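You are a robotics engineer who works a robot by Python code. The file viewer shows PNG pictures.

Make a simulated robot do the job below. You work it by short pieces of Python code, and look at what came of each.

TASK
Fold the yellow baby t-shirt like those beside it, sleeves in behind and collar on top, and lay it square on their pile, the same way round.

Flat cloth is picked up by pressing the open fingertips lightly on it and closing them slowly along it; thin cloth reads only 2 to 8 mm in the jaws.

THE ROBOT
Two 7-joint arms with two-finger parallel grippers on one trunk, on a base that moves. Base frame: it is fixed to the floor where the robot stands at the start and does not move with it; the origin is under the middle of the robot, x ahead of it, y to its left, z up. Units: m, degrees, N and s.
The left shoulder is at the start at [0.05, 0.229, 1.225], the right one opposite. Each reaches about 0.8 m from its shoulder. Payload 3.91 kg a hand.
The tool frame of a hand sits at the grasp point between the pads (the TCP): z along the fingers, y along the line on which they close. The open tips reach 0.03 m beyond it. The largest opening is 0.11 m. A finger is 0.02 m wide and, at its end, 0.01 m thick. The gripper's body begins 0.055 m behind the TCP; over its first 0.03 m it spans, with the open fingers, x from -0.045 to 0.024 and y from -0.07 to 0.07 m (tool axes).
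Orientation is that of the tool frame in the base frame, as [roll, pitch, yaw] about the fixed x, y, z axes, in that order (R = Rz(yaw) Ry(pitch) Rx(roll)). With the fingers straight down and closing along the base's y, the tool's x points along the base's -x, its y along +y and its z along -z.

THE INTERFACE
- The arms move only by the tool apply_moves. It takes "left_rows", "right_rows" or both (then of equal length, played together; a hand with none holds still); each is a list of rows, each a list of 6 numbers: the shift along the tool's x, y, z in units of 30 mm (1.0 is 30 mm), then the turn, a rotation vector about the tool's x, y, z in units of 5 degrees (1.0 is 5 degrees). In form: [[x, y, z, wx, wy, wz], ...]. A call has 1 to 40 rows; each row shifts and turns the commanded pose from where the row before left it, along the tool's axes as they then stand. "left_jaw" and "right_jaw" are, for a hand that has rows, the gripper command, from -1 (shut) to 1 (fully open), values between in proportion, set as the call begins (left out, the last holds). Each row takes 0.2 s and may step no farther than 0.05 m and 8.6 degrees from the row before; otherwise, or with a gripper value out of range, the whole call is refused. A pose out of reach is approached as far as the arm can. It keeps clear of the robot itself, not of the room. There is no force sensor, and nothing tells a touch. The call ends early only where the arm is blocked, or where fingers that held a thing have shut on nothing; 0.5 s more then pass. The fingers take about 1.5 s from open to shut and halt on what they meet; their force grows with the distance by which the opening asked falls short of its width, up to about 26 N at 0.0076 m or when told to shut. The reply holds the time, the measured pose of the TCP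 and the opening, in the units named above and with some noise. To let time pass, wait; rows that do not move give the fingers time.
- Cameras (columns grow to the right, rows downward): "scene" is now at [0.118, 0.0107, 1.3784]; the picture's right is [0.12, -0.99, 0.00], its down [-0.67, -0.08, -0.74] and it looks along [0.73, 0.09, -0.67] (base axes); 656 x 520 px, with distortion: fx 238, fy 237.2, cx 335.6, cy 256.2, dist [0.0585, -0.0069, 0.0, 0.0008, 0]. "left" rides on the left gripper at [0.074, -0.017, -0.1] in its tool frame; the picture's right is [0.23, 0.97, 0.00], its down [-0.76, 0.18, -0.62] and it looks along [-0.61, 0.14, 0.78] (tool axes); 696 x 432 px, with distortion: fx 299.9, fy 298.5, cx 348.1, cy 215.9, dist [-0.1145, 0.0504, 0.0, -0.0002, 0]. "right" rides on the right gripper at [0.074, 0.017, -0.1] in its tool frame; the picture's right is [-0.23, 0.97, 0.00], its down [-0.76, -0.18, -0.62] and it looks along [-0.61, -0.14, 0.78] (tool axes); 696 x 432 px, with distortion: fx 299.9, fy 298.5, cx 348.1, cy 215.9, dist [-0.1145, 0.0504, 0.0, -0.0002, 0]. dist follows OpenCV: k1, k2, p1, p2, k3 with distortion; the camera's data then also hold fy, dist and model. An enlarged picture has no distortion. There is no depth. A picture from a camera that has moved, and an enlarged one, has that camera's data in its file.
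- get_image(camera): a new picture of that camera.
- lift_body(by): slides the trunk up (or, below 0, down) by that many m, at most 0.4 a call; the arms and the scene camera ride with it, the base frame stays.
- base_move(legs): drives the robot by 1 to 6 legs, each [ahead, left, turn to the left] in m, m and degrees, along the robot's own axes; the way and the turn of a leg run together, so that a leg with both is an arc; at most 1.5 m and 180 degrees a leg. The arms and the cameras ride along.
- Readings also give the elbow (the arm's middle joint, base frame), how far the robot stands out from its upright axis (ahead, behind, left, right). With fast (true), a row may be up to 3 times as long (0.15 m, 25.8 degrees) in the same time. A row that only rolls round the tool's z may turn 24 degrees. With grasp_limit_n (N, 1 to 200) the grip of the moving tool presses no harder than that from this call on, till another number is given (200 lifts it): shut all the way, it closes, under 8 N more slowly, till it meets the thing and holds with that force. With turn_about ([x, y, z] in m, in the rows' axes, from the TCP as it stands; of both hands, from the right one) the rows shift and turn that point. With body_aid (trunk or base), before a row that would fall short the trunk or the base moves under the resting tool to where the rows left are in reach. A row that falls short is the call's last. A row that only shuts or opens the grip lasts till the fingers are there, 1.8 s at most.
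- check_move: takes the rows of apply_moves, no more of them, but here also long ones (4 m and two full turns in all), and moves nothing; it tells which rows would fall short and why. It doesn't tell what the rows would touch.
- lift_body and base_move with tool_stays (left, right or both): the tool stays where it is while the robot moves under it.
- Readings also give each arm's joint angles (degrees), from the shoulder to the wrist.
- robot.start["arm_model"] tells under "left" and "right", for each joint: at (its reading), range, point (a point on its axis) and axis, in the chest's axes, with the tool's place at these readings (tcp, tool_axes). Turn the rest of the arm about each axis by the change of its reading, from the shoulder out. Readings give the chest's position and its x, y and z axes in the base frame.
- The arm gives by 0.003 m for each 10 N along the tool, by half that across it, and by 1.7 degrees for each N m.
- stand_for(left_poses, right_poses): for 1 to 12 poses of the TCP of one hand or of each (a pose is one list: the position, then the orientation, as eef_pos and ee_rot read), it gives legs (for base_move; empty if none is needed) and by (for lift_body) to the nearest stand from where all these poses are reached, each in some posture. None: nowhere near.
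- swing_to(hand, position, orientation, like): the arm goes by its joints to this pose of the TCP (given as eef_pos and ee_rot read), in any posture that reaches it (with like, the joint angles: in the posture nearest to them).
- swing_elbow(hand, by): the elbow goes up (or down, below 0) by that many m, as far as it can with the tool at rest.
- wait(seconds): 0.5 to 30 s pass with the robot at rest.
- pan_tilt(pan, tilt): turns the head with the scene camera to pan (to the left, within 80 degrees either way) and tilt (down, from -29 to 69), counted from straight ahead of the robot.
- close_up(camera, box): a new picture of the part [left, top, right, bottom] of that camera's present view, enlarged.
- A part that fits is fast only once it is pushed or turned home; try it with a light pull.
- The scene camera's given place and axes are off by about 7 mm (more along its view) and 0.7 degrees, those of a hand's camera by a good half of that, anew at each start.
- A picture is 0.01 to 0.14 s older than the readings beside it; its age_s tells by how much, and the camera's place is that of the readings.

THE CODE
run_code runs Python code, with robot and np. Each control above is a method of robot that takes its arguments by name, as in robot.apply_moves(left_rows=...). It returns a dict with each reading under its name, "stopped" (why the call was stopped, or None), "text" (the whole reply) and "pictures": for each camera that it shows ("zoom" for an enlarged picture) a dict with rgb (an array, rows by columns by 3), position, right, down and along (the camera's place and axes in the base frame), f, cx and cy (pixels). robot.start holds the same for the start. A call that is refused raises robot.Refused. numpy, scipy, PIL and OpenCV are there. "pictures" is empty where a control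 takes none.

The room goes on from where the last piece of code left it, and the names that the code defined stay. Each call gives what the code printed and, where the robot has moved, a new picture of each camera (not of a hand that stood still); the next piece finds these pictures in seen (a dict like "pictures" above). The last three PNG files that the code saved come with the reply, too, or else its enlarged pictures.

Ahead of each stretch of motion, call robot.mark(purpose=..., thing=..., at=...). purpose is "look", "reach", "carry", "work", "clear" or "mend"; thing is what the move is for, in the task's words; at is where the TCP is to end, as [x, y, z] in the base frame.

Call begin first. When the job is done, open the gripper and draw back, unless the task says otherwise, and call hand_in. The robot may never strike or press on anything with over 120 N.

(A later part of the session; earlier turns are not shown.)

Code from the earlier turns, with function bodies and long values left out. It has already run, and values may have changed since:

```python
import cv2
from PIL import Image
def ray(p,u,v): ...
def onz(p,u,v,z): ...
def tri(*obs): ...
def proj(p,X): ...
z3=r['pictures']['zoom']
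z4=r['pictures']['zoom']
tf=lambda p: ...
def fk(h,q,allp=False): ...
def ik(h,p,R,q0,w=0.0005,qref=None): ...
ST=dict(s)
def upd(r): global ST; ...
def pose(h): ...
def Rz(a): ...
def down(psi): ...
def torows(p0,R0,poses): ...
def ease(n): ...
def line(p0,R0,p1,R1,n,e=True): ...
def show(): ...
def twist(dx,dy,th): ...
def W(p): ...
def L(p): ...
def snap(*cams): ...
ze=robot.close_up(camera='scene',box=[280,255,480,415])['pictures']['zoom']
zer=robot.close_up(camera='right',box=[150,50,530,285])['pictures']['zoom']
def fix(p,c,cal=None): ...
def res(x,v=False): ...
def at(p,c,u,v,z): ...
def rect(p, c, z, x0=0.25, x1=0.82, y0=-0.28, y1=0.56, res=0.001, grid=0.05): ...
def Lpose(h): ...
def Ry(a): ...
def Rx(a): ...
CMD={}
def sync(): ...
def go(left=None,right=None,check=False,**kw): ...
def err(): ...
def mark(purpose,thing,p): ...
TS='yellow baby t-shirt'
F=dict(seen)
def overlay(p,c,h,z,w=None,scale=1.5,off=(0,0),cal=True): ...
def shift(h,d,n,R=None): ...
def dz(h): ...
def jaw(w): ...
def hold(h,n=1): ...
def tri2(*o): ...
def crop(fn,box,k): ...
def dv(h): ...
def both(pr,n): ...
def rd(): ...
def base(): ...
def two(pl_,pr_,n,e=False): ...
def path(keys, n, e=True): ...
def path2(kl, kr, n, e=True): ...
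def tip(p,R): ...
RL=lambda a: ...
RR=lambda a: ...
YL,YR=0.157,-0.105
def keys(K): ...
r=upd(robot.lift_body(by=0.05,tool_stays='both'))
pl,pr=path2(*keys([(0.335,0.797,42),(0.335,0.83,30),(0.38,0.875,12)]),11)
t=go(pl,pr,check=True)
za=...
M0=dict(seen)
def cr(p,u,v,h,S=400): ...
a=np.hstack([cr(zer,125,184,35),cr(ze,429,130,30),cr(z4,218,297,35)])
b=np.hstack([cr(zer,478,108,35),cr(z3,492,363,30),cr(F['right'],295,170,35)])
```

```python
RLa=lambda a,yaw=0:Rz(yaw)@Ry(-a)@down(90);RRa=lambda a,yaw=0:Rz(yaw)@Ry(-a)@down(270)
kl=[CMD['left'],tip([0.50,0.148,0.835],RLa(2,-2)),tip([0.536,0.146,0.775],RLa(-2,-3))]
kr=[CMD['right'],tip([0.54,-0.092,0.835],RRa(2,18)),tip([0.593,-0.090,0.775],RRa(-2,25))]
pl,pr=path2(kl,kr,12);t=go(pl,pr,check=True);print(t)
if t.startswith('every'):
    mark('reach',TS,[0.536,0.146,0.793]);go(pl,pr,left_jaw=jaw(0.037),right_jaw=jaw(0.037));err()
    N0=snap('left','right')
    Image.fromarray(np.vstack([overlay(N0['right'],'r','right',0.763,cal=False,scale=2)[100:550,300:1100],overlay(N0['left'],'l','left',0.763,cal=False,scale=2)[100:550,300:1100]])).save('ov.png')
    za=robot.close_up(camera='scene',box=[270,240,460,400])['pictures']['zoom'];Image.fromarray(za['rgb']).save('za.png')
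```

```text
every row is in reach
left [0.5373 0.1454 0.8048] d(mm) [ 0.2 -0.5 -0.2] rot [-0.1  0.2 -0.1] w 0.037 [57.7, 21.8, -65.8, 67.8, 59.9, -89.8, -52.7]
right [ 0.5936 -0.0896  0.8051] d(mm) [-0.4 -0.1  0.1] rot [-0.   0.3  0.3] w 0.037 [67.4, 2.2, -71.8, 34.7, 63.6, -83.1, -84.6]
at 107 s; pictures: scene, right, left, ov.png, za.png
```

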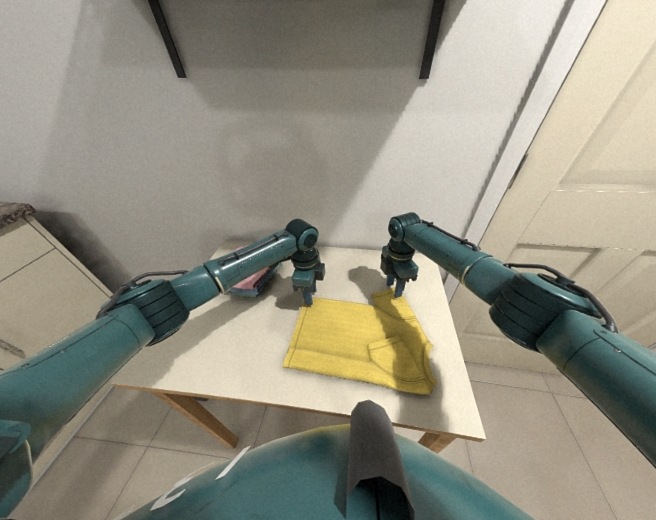

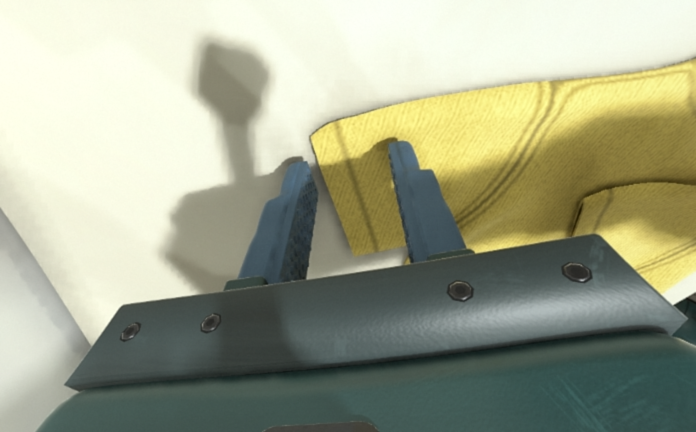

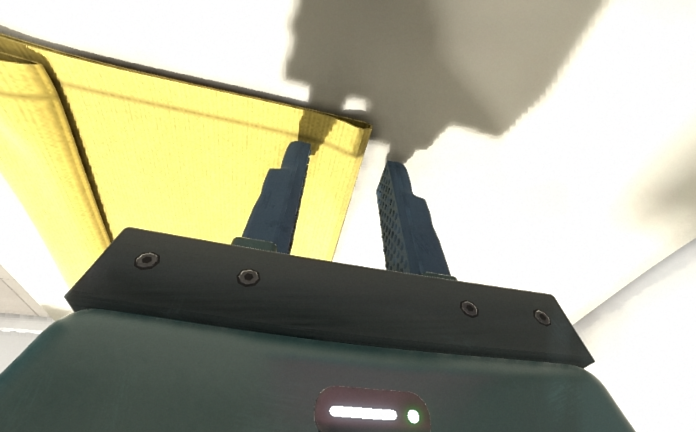

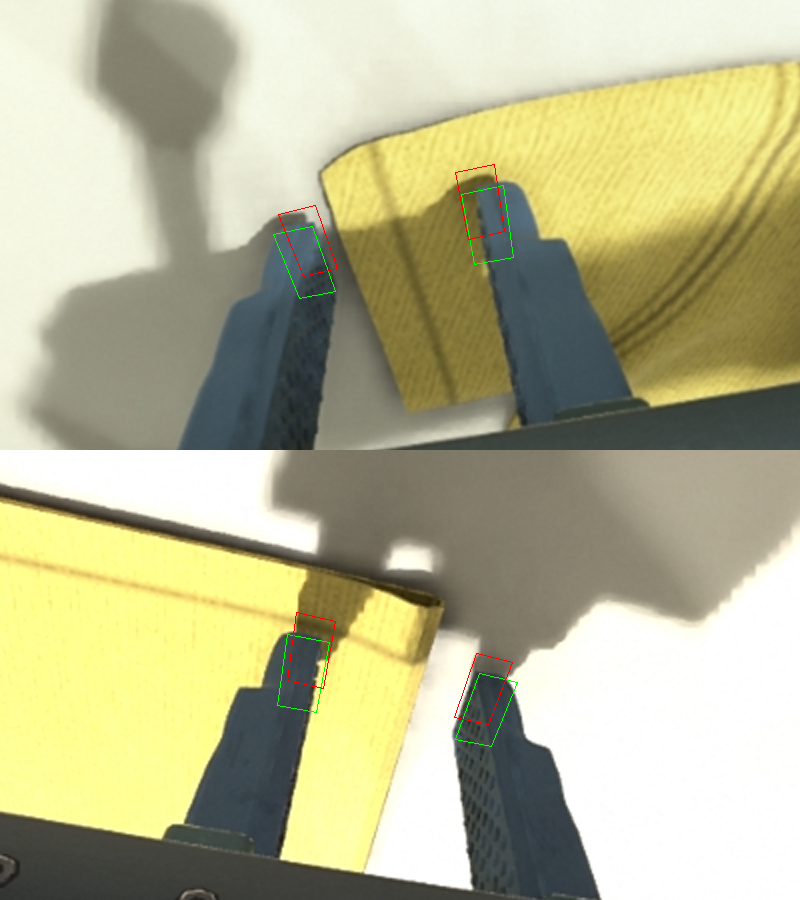

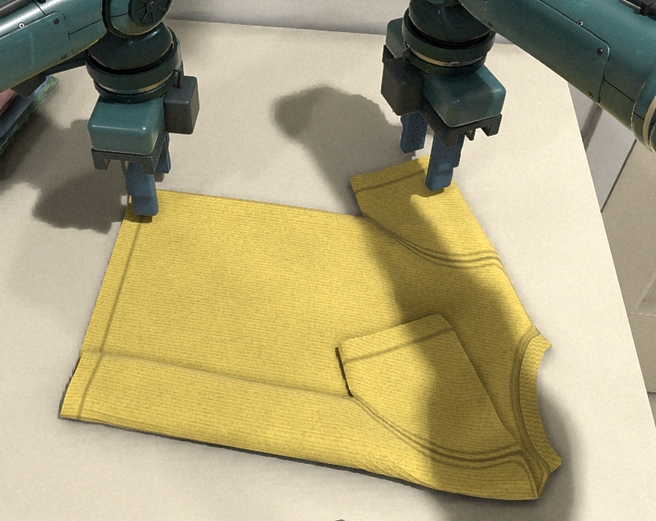

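```python
def touch(hands,step=0.0007,thr=0.7,nmax=10,zmin=0.7885):
    b0={h:dz(h) for h in hands};act={h:True for h in hands}
    for i in range(nmax):
        a={h:(shift(h,[0,0,-step],1) if act.get(h) else None) for h in('left','right')}
        go(a['left'],a['right'])
        print([(h,round(float(CMD[h][0][2]),4),round(float(dz(h)),1)) for h in hands])
        for h in hands:
            if dz(h)-min(b0[h],-0.4)>thr or CMD[h][0][2]<zmin:act[h]=False
        if not any(act.values()):break
go(shift('left',[-0.006,0.002,-0.009],3),shift('right',[0.0005,0,-0.0085],3));err()
touch(['left','right'])
```

```text
left [0.5305 0.1475 0.7962] d(mm) [-0.5 -0.5  0.2] rot [-0.1  0.1 -0.1] w 0.037 [56.4, 22.6, -65.9, 69.2, 59.4, -89.1, -52.1]
right [ 0.5946 -0.0894  0.7968] d(mm) [0.2 0.1 0.3] rot [0.  0.2 0.2] w 0.037 [67.1, 0.9, -71.8, 31.9, 63.4, -81.7, -85.7]
[('left', 0.7953, -0.2), ('right', 0.7958, 0.1)]
[('left', 0.7946, -0.5), ('right', 0.7951, -0.2)]
[('left', 0.7939, 0.2), ('right', 0.7944, 0.5)]
[('left', 0.7932, -0.2), ('right', 0.7944, 0.5)]
[('left', 0.7925, 0.4), ('right', 0.7944, 0.5)]
at 110 s; pictures: scene, right, left
```

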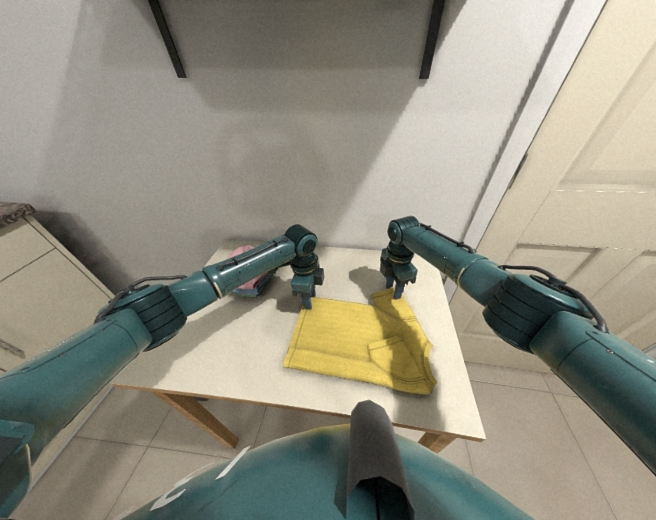

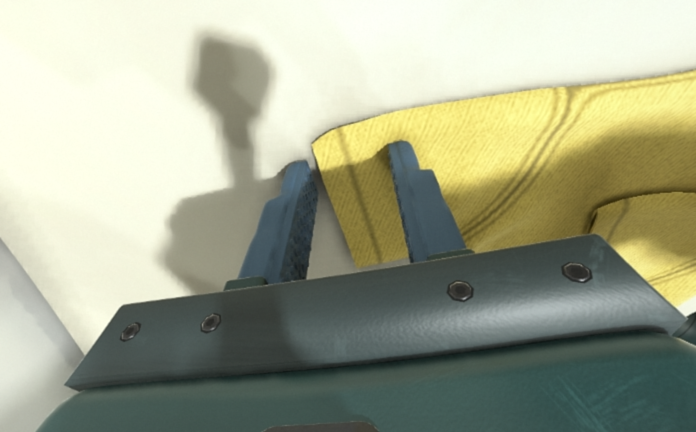

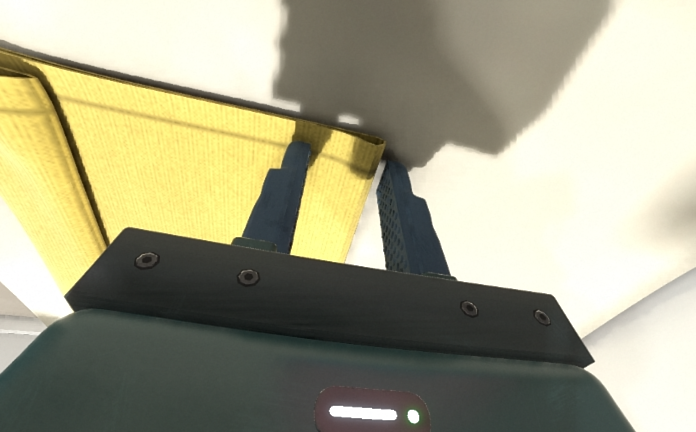

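```python
go(shift('left',[0,0,-0.0008],1),shift('right',[0,0,-0.0018],1));err()
a0=snap('left','right')
mark('work',TS,[0.53,0.148,0.793])
go(hold('left'),hold('right'),left_jaw=jaw(0.028),right_jaw=jaw(0.028));err()
a1=snap('left','right')
def grid(*snaps,box=(250,90,470,250),k=3):
    rows=[np.hstack([cv2.resize(np.ascontiguousarray(sn[c]['rgb'][box[1]:box[3],box[0]:box[2]]),None,fx=k,fy=k,interpolation=cv2.INTER_CUBIC) for sn in snaps]) for c in snaps[0] if c!='scene']
    Image.fromarray(np.vstack(rows)).save('grid.png')
grid(a0,a1)
```

```text
left [0.5305 0.1475 0.7918] d(mm) [-0.5 -0.5  0.1] rot [-0.1  0.1 -0.1] w 0.037 [56.1, 22.4, -66.0, 68.7, 59.2, -88.5, -52.3]
right [ 0.5946 -0.0893  0.7928] d(mm) [0.2 0.2 0.2] rot [0.  0.2 0.2] w 0.0372 [66.9, 0.4, -71.8, 30.8, 63.3, -81.1, -86.2]
left [0.5305 0.1474 0.7918] d(mm) [-0.5 -0.6  0.1] rot [-0.1  0.1 -0.1] w 0.0279 [56.1, 22.4, -66.0, 68.7, 59.2, -88.5, -52.3]
right [ 0.5945 -0.0893  0.793 ] d(mm) [0.1 0.3 0.4] rot [0.  0.2 0.2] w 0.0281 [66.9, 0.4, -71.8, 30.9, 63.3, -81.2, -86.2]
at 112 s; pictures: scene, right, left, grid.png
```

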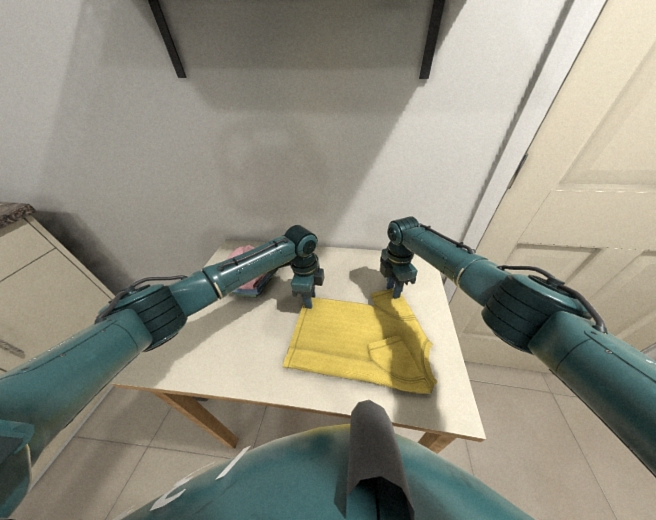

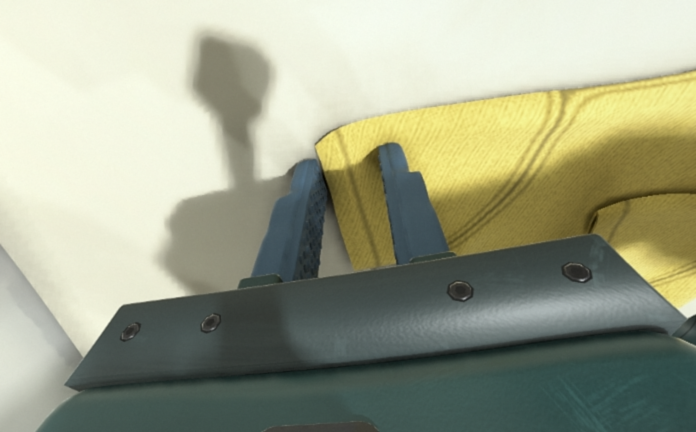

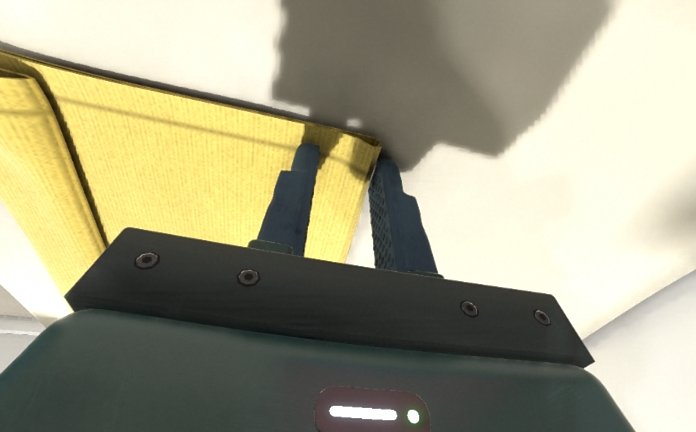

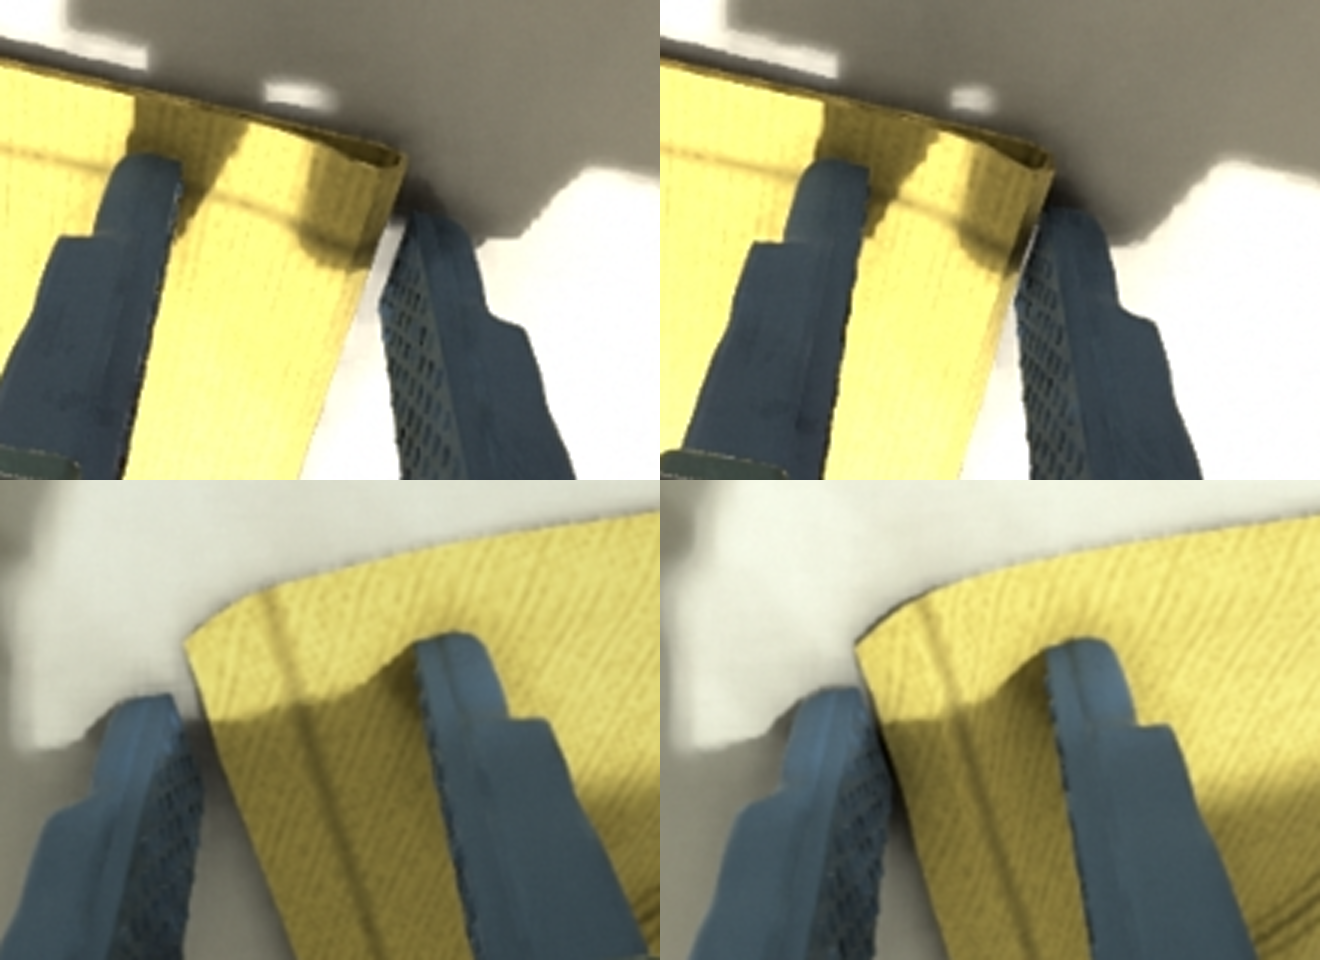

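```python
for i in range(3):
    go(shift('left',[0,0,-0.0008],1),None);print(CMD['left'][0],dv('left'))
    if dz('left')>0.6:break
go(hold('left'),hold('right'),left_jaw=jaw(0.019),right_jaw=jaw(0.019));err()
a2=snap('left','right');grid(a1,a2)
```

```text
[0.531  0.1479 0.7909] [-0.3 -0.4  0. ]
[0.531  0.1479 0.7901] [-0.6 -0.4  0.2]
[0.531  0.1479 0.7893] [-0.7 -0.5  0.7]
left [0.53   0.1474 0.7899] d(mm) [-1.  -0.6  0.6] rot [-0.1  0.2 -0.1] w 0.0181 [56.0, 22.3, -66.1, 68.4, 59.1, -88.4, -52.4]
right [ 0.5941 -0.0895  0.7932] d(mm) [-0.4  0.   0.6] rot [0.  0.2 0.2] w 0.0183 [66.8, 0.5, -71.8, 31.1, 63.2, -81.2, -86.1]
at 114 s; pictures: scene, right, left, grid.png
```

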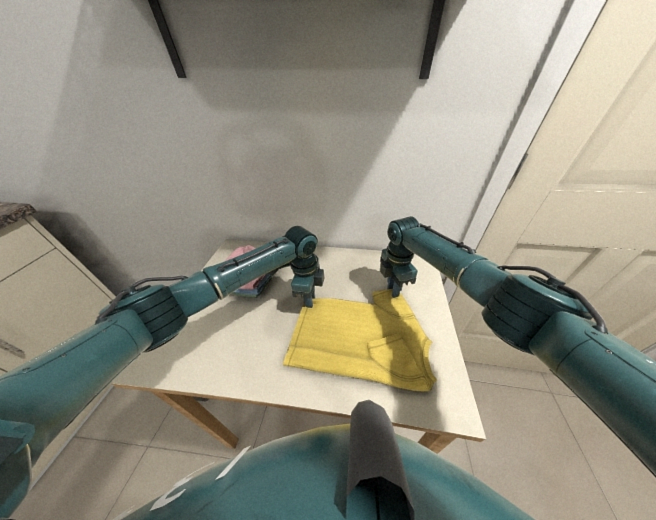

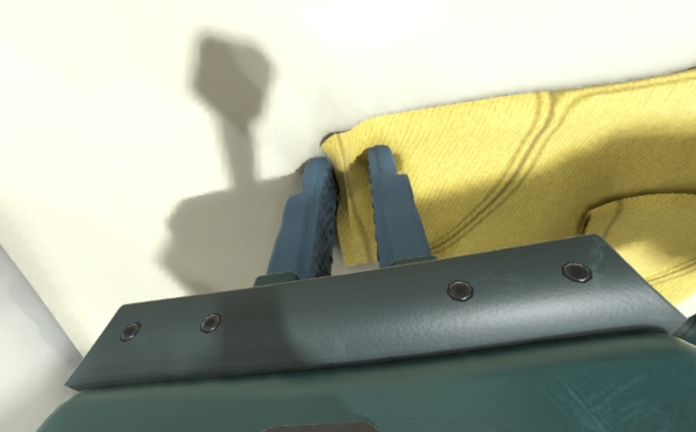

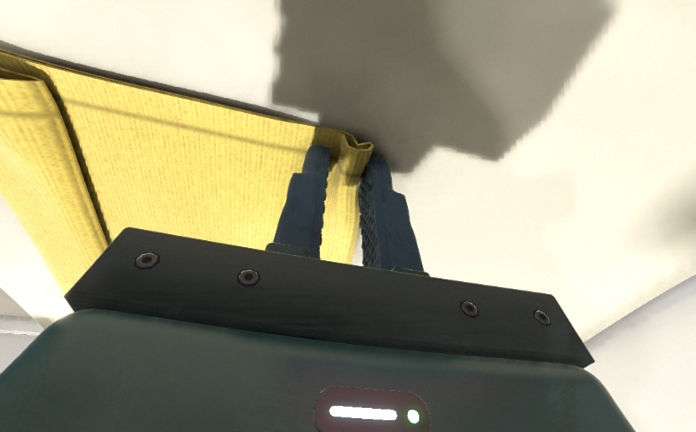

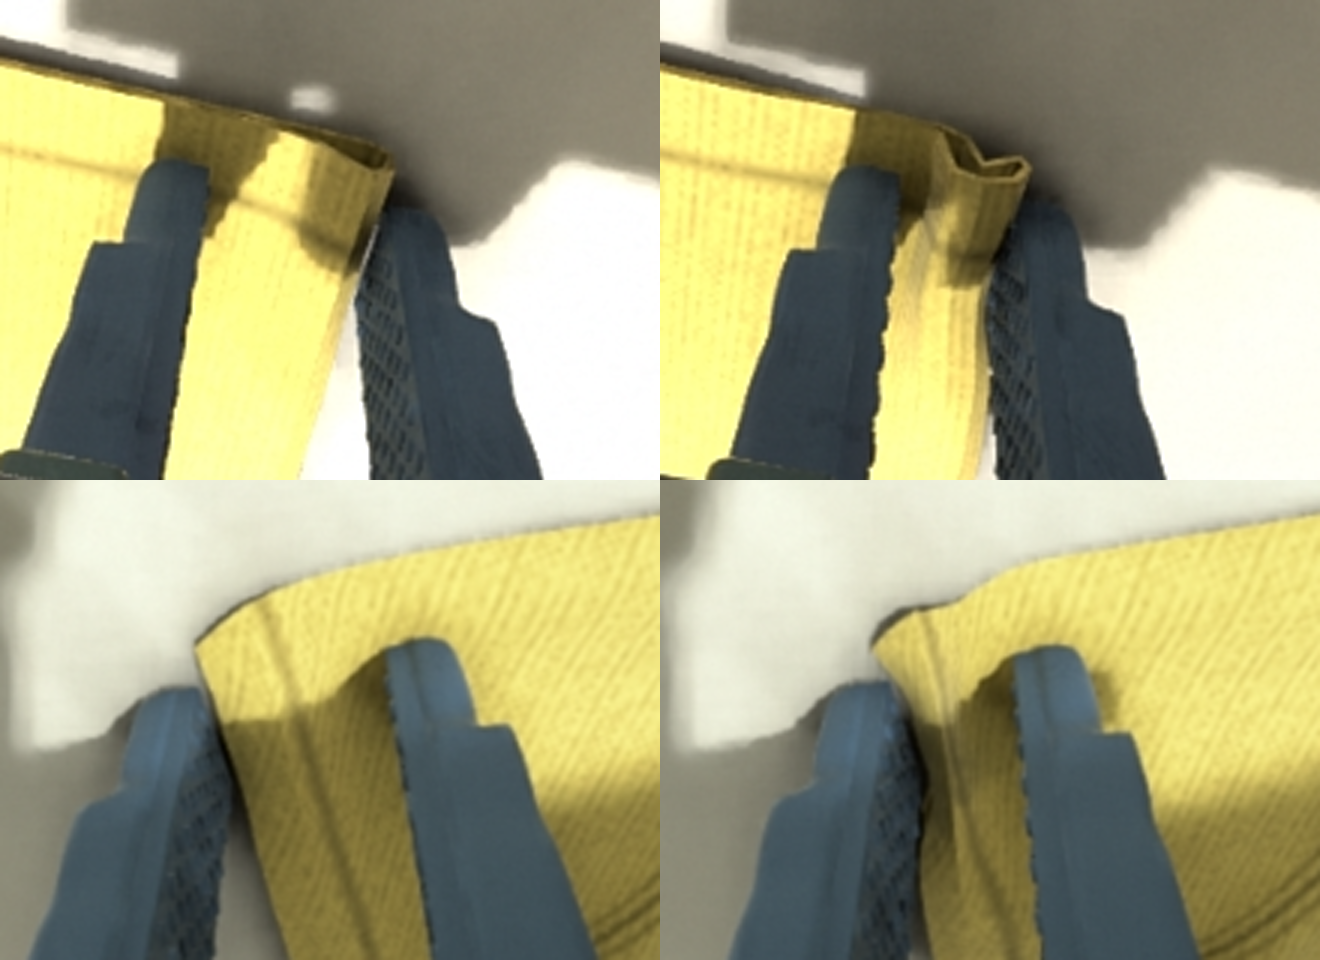

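```python
go(hold('left'),hold('right'),left_jaw=jaw(0.012),right_jaw=jaw(0.012))
go(shift('left',[0,0,0.0008],1)*2,shift('right',[0,0,0.0008],1)*2,left_jaw=-1,right_jaw=-1);err()
a3=snap('left','right')
go(shift('left',[-0.003,0,0.018],3),shift('right',[-0.003,0,0.018],3));err()
a4=snap('left','right');grid(a3,a4)
```

```text
left [0.5306 0.1475 0.7905] d(mm) [-0.4 -0.5  0.4] rot [-0.1  0.3 -0.1] w 0.0036 [56.1, 22.2, -66.1, 68.2, 59.2, -88.5, -52.6]
right [ 0.5946 -0.0891  0.7938] d(mm) [0.1 0.5 0.4] rot [-0.1  0.2  0.3] w 0.0036 [66.9, 0.5, -71.8, 31.2, 63.2, -81.3, -86.1]
left [0.5277 0.1479 0.8078] d(mm) [-0.4 -0.1 -0.3] rot [ 0.   0.3 -0.1] w 0.0036 [56.9, 23.4, -65.3, 71.4, 59.9, -90.9, -51.2]
right [ 0.5915 -0.0898  0.8112] d(mm) [ 0.1 -0.2 -0.2] rot [-0.   0.1  0.2] w 0.0034 [67.3, 3.5, -71.3, 37.9, 63.1, -84.2, -83.1]
at 121 s; pictures: scene, right, left, grid.png
```

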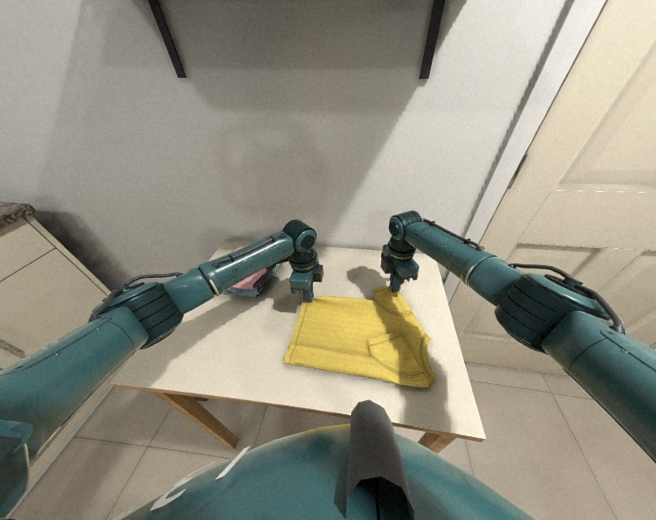

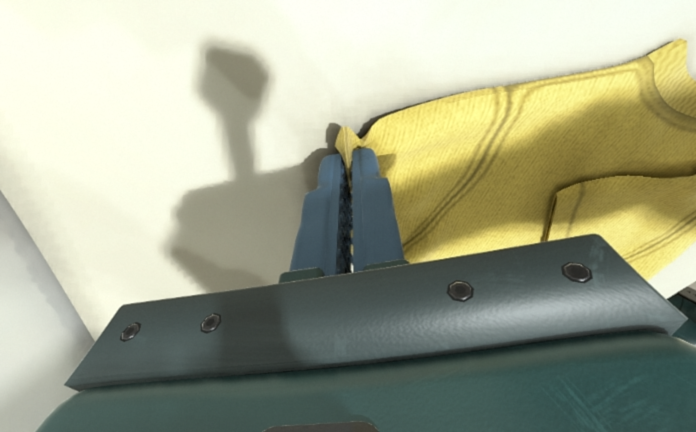

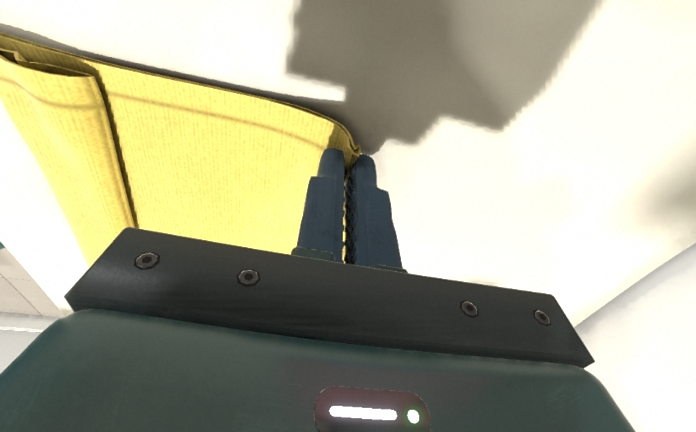

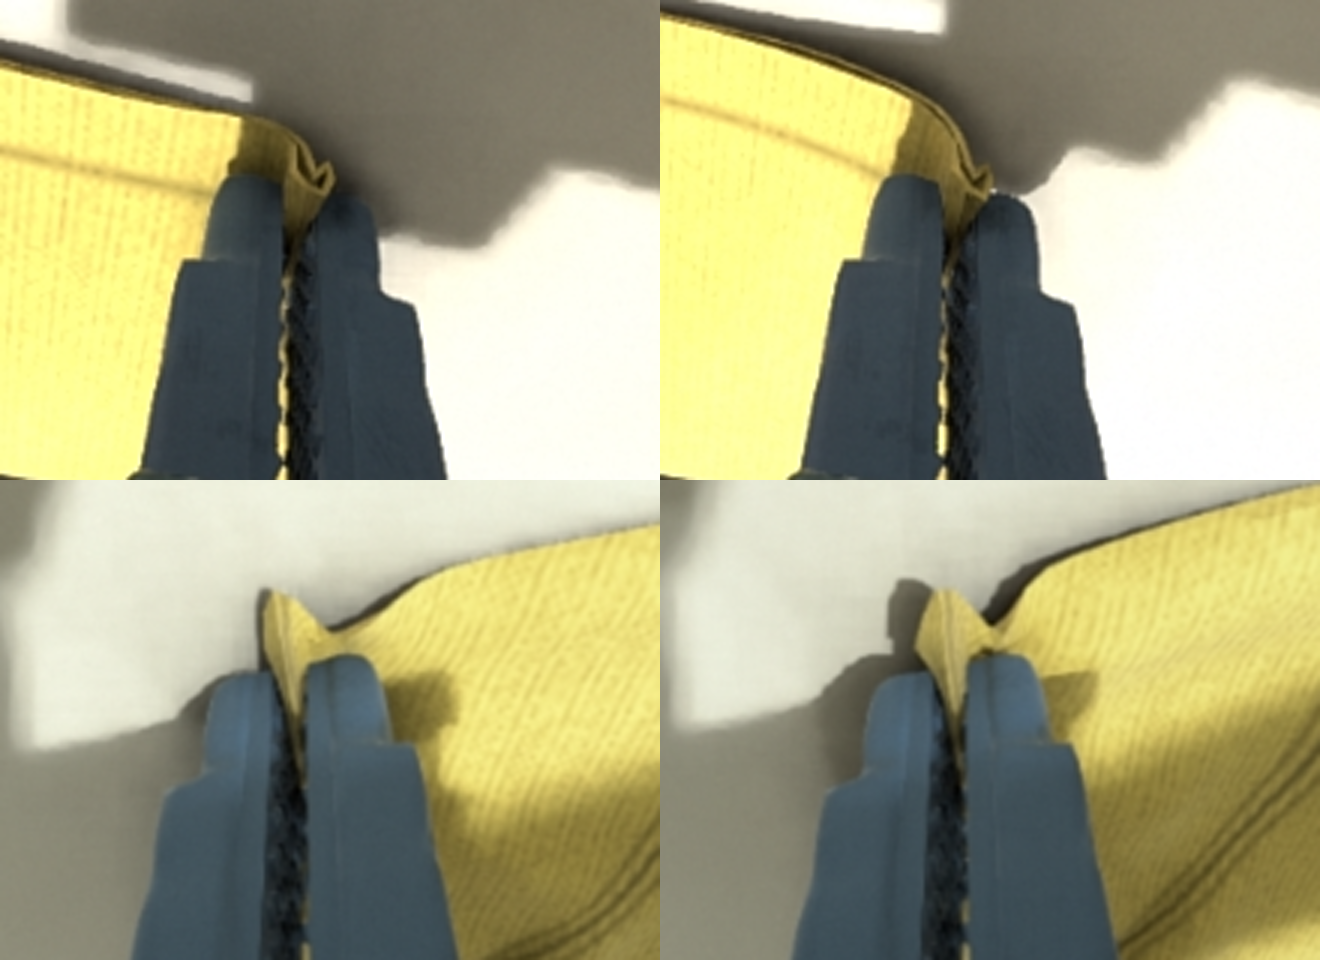

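```python
za=robot.close_up(camera='scene',box=[270,260,460,405])['pictures']['zoom']
Image.fromarray(rect(za,'s',0.763,0.29,0.66,-0.23,0.22,0.0005,grid=0.025)).save('shirt.png')
```

```text
at 121 s; pictures: shirt.png
```

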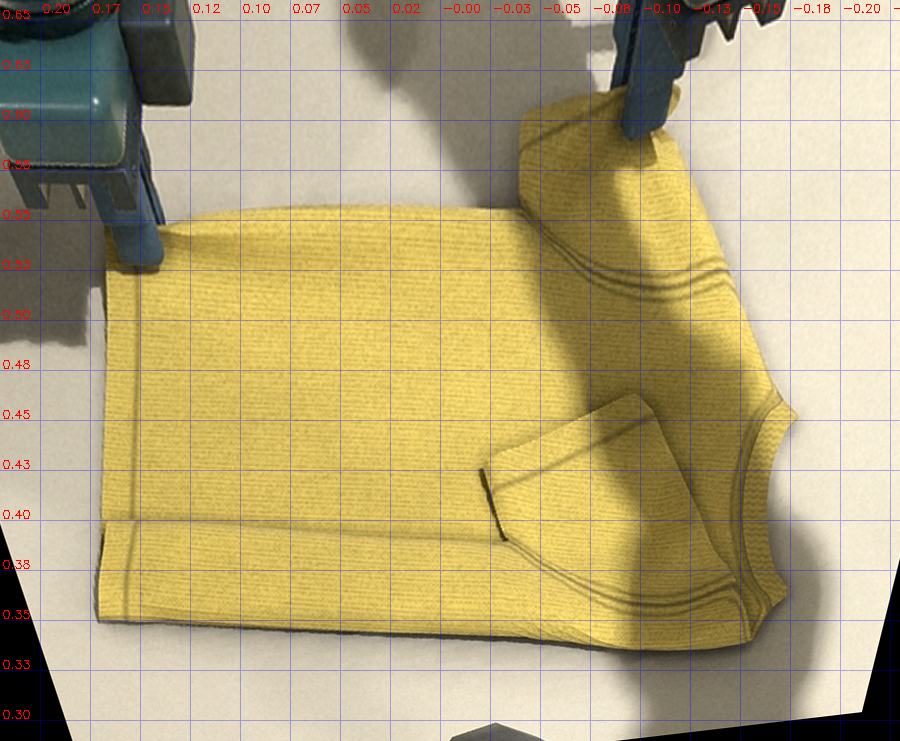

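```python
kl=[CMD['left']]+[tip([x,y,z],RLa(a,-3)) for x,y,z,a in[(0.517,0.149,0.798,10),(0.497,0.150,0.804,25),(0.480,0.151,0.792,40),(0.476,0.151,0.780,45)]]
kr=[CMD['right']]+[tip([x,y,z],RRa(a,w)) for x,y,z,a,w in[(0.555,-0.089,0.828,10,18),(0.49,-0.086,0.852,25,5),(0.425,-0.083,0.826,40,-7),(0.398,-0.081,0.788,45,-12)]]
pl,pr=path2(kl,kr,20);t=go(pl,pr,check=True);print(t)
if t.startswith('every'):
    mark('work',TS,pr[-1][0]);go(pl,pr);err()
    za=robot.close_up(camera='scene',box=[270,260,460,405])['pictures']['zoom'];Image.fromarray(za['rgb']).save('za.png')
    Image.fromarray(rect(za,'s',0.765,0.29,0.60,-0.23,0.22,0.0005,grid=0.025)).save('shirt.png')
```

```text
every row is in reach
left [0.4543 0.1523 0.8015] d(mm) [-0.6  0.2  0.3] rot [-0.3  0.2 -0.4] w 0.0036 [35.2, 43.9, -72.9, 115.2, 3.1, -68.2, -15.2]
right [ 0.3775 -0.0761  0.8093] d(mm) [0.2 0.5 0.1] rot [ 0.1 -0.   0.2] w 0.0034 [41.7, 26.5, -90.3, 118.4, -2.9, -99.9, 8.5]
at 126 s; pictures: scene, right, left, za.png, shirt.png
```

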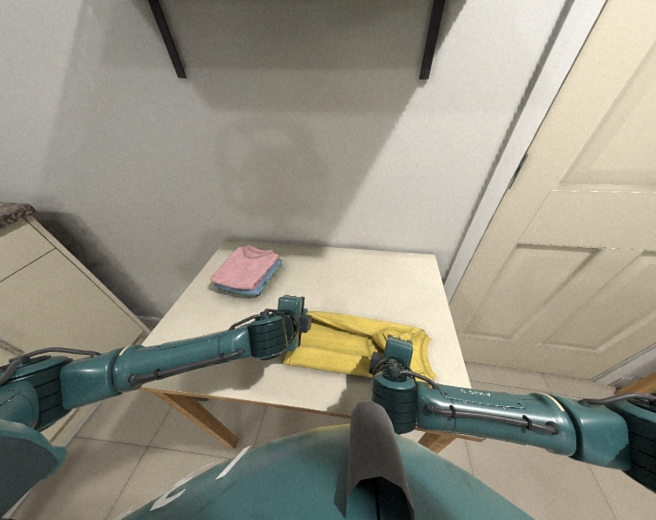

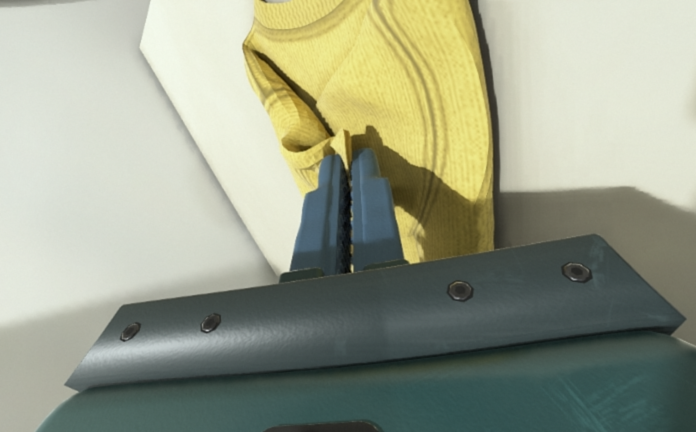

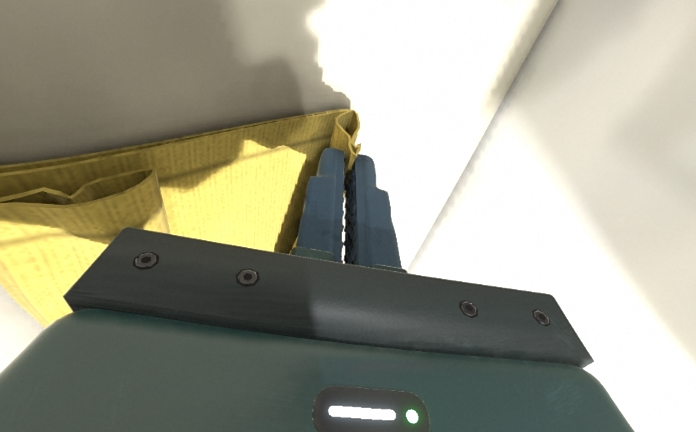

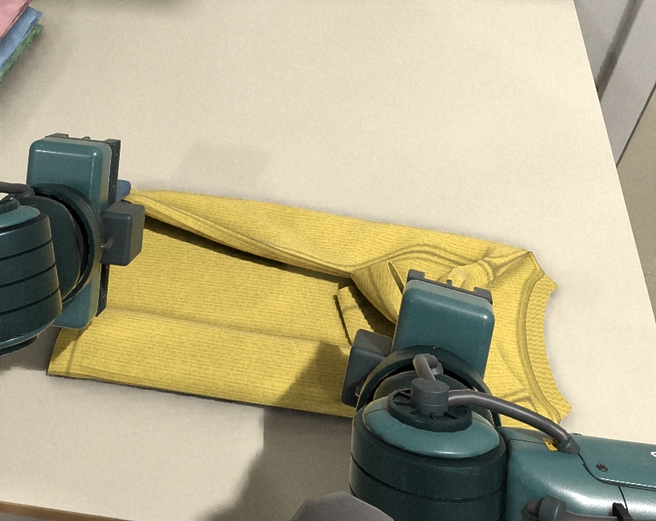

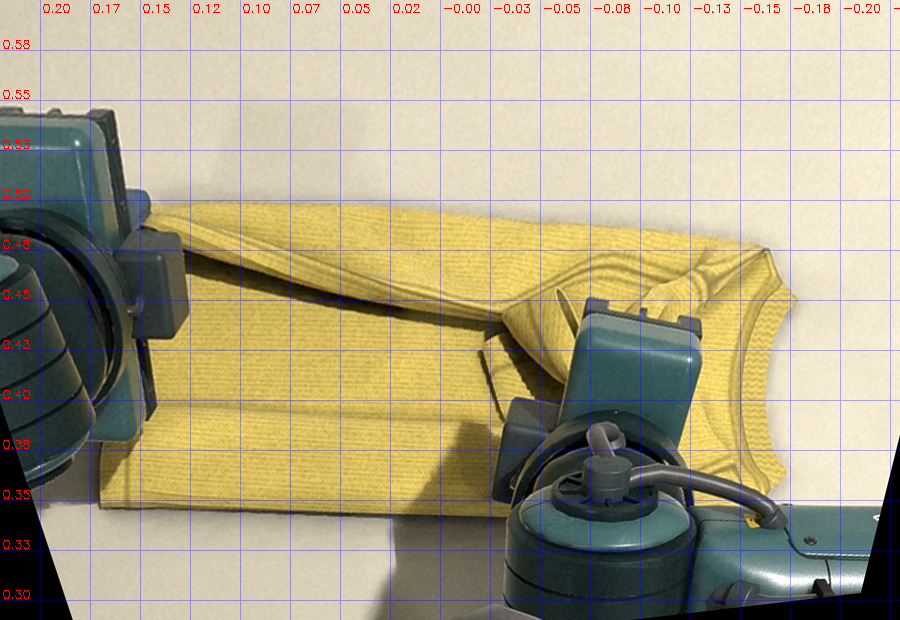

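```python
zl=robot.close_up(camera='left',box=[260,80,420,200])['pictures']['zoom']
zr=robot.close_up(camera='right',box=[220,0,460,220])['pictures']['zoom']
z=robot.close_up(camera='scene',box=[295,295,385,365])['pictures']['zoom']
print(L(onz(fix(seen['left'],'l'),356,111,0.762)))
```

```text
[0.5014 0.1659 0.762 ]
at 126 s; pictures: 194_zoom.png, 195_zoom.png, 196_zoom.png
```

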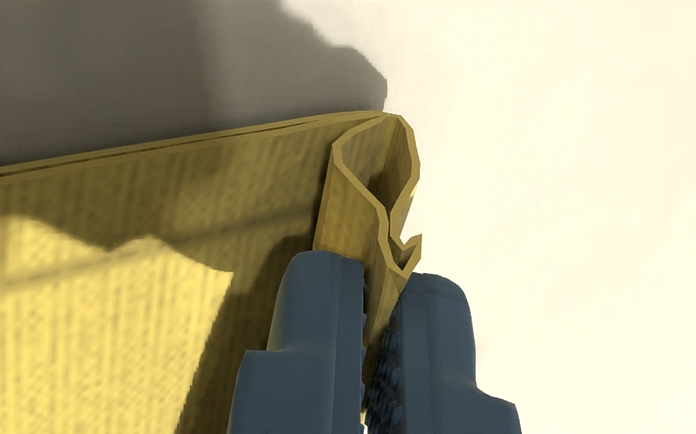

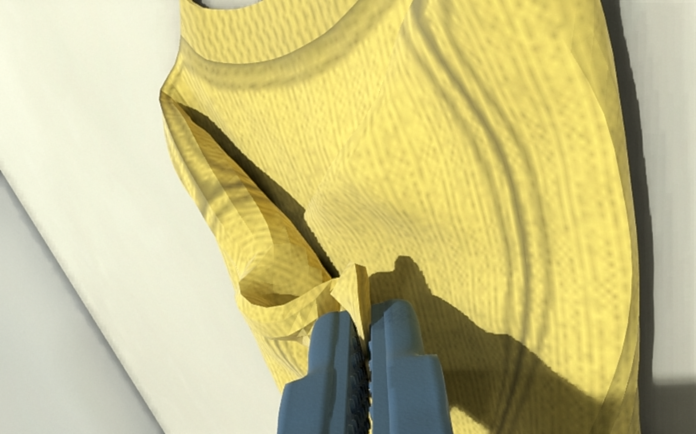

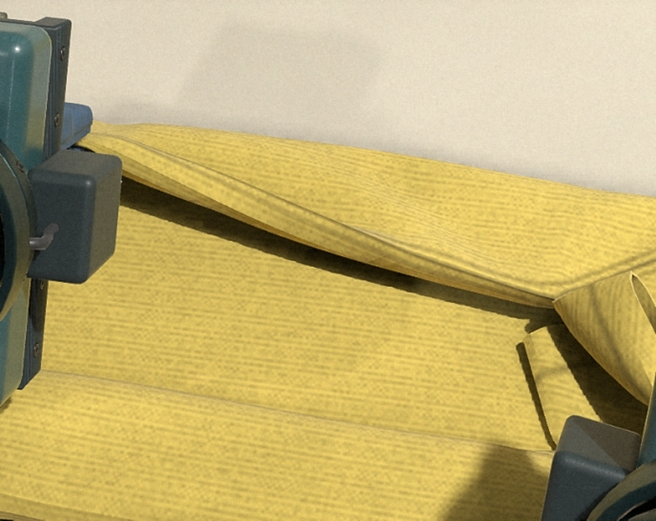

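```python
kl=[CMD['left'],tip([0.463,0.152,0.778],RLa(48,-3))];kr=[CMD['right'],tip([0.390,-0.080,0.786],RRa(46,-12))]
pl,pr=path2(kl,kr,4);mark('work',TS,pl[-1][0]);go(pl,pr)
b0=snap('left','right')
mark('clear',TS,[0.42,0.16,0.89])
go(hold('left',2),hold('right',2),left_jaw=jaw(0.017),right_jaw=jaw(0.018))
b1=snap('left','right')
kl=[CMD['left']]+[tip([x,y,z],RLa(a,-3)) for x,y,z,a in[(0.440,0.153,0.790,46),(0.425,0.160,0.82,32),(0.43,0.175,0.865,12)]]
kr=[CMD['right']]+[tip([x,y,z],RRa(a,w)) for x,y,z,a,w in[(0.367,-0.077,0.800,42,-12),(0.365,-0.095,0.83,30,-8),(0.40,-0.15,0.875,12,0)]]
pl,pr=path2(kl,kr,11);t=go(pl,pr,check=True);print(t)
if t.startswith('every'):
    go(pl,pr);err()
    za=robot.close_up(camera='scene',box=[270,280,460,410])['pictures']['zoom'];Image.fromarray(za['rgb']).save('za.png')
    Image.fromarray(rect(za,'s',0.765,0.29,0.60,-0.23,0.22,0.0005,grid=0.025)).save('shirt.png')
grid(b0,b1)
```

```text
every row is in reach
left [0.4234 0.1761 0.8943] d(mm) [-0.4  0.7 -0. ] rot [-0.2  0.   0. ] w 0.0166 [51.6, 45.4, -61.5, 118.3, 56.1, -95.0, -30.3]
right [ 0.3938 -0.1501  0.9056] d(mm) [ 0.  -0.1  1.3] rot [ 0.2 -0.2  0.2] w 0.0185 [51.1, 41.5, -61.6, 123.7, 54.5, -101.0, -21.4]
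at 131 s; pictures: scene, right, left, za.png, shirt.png, grid.png
```

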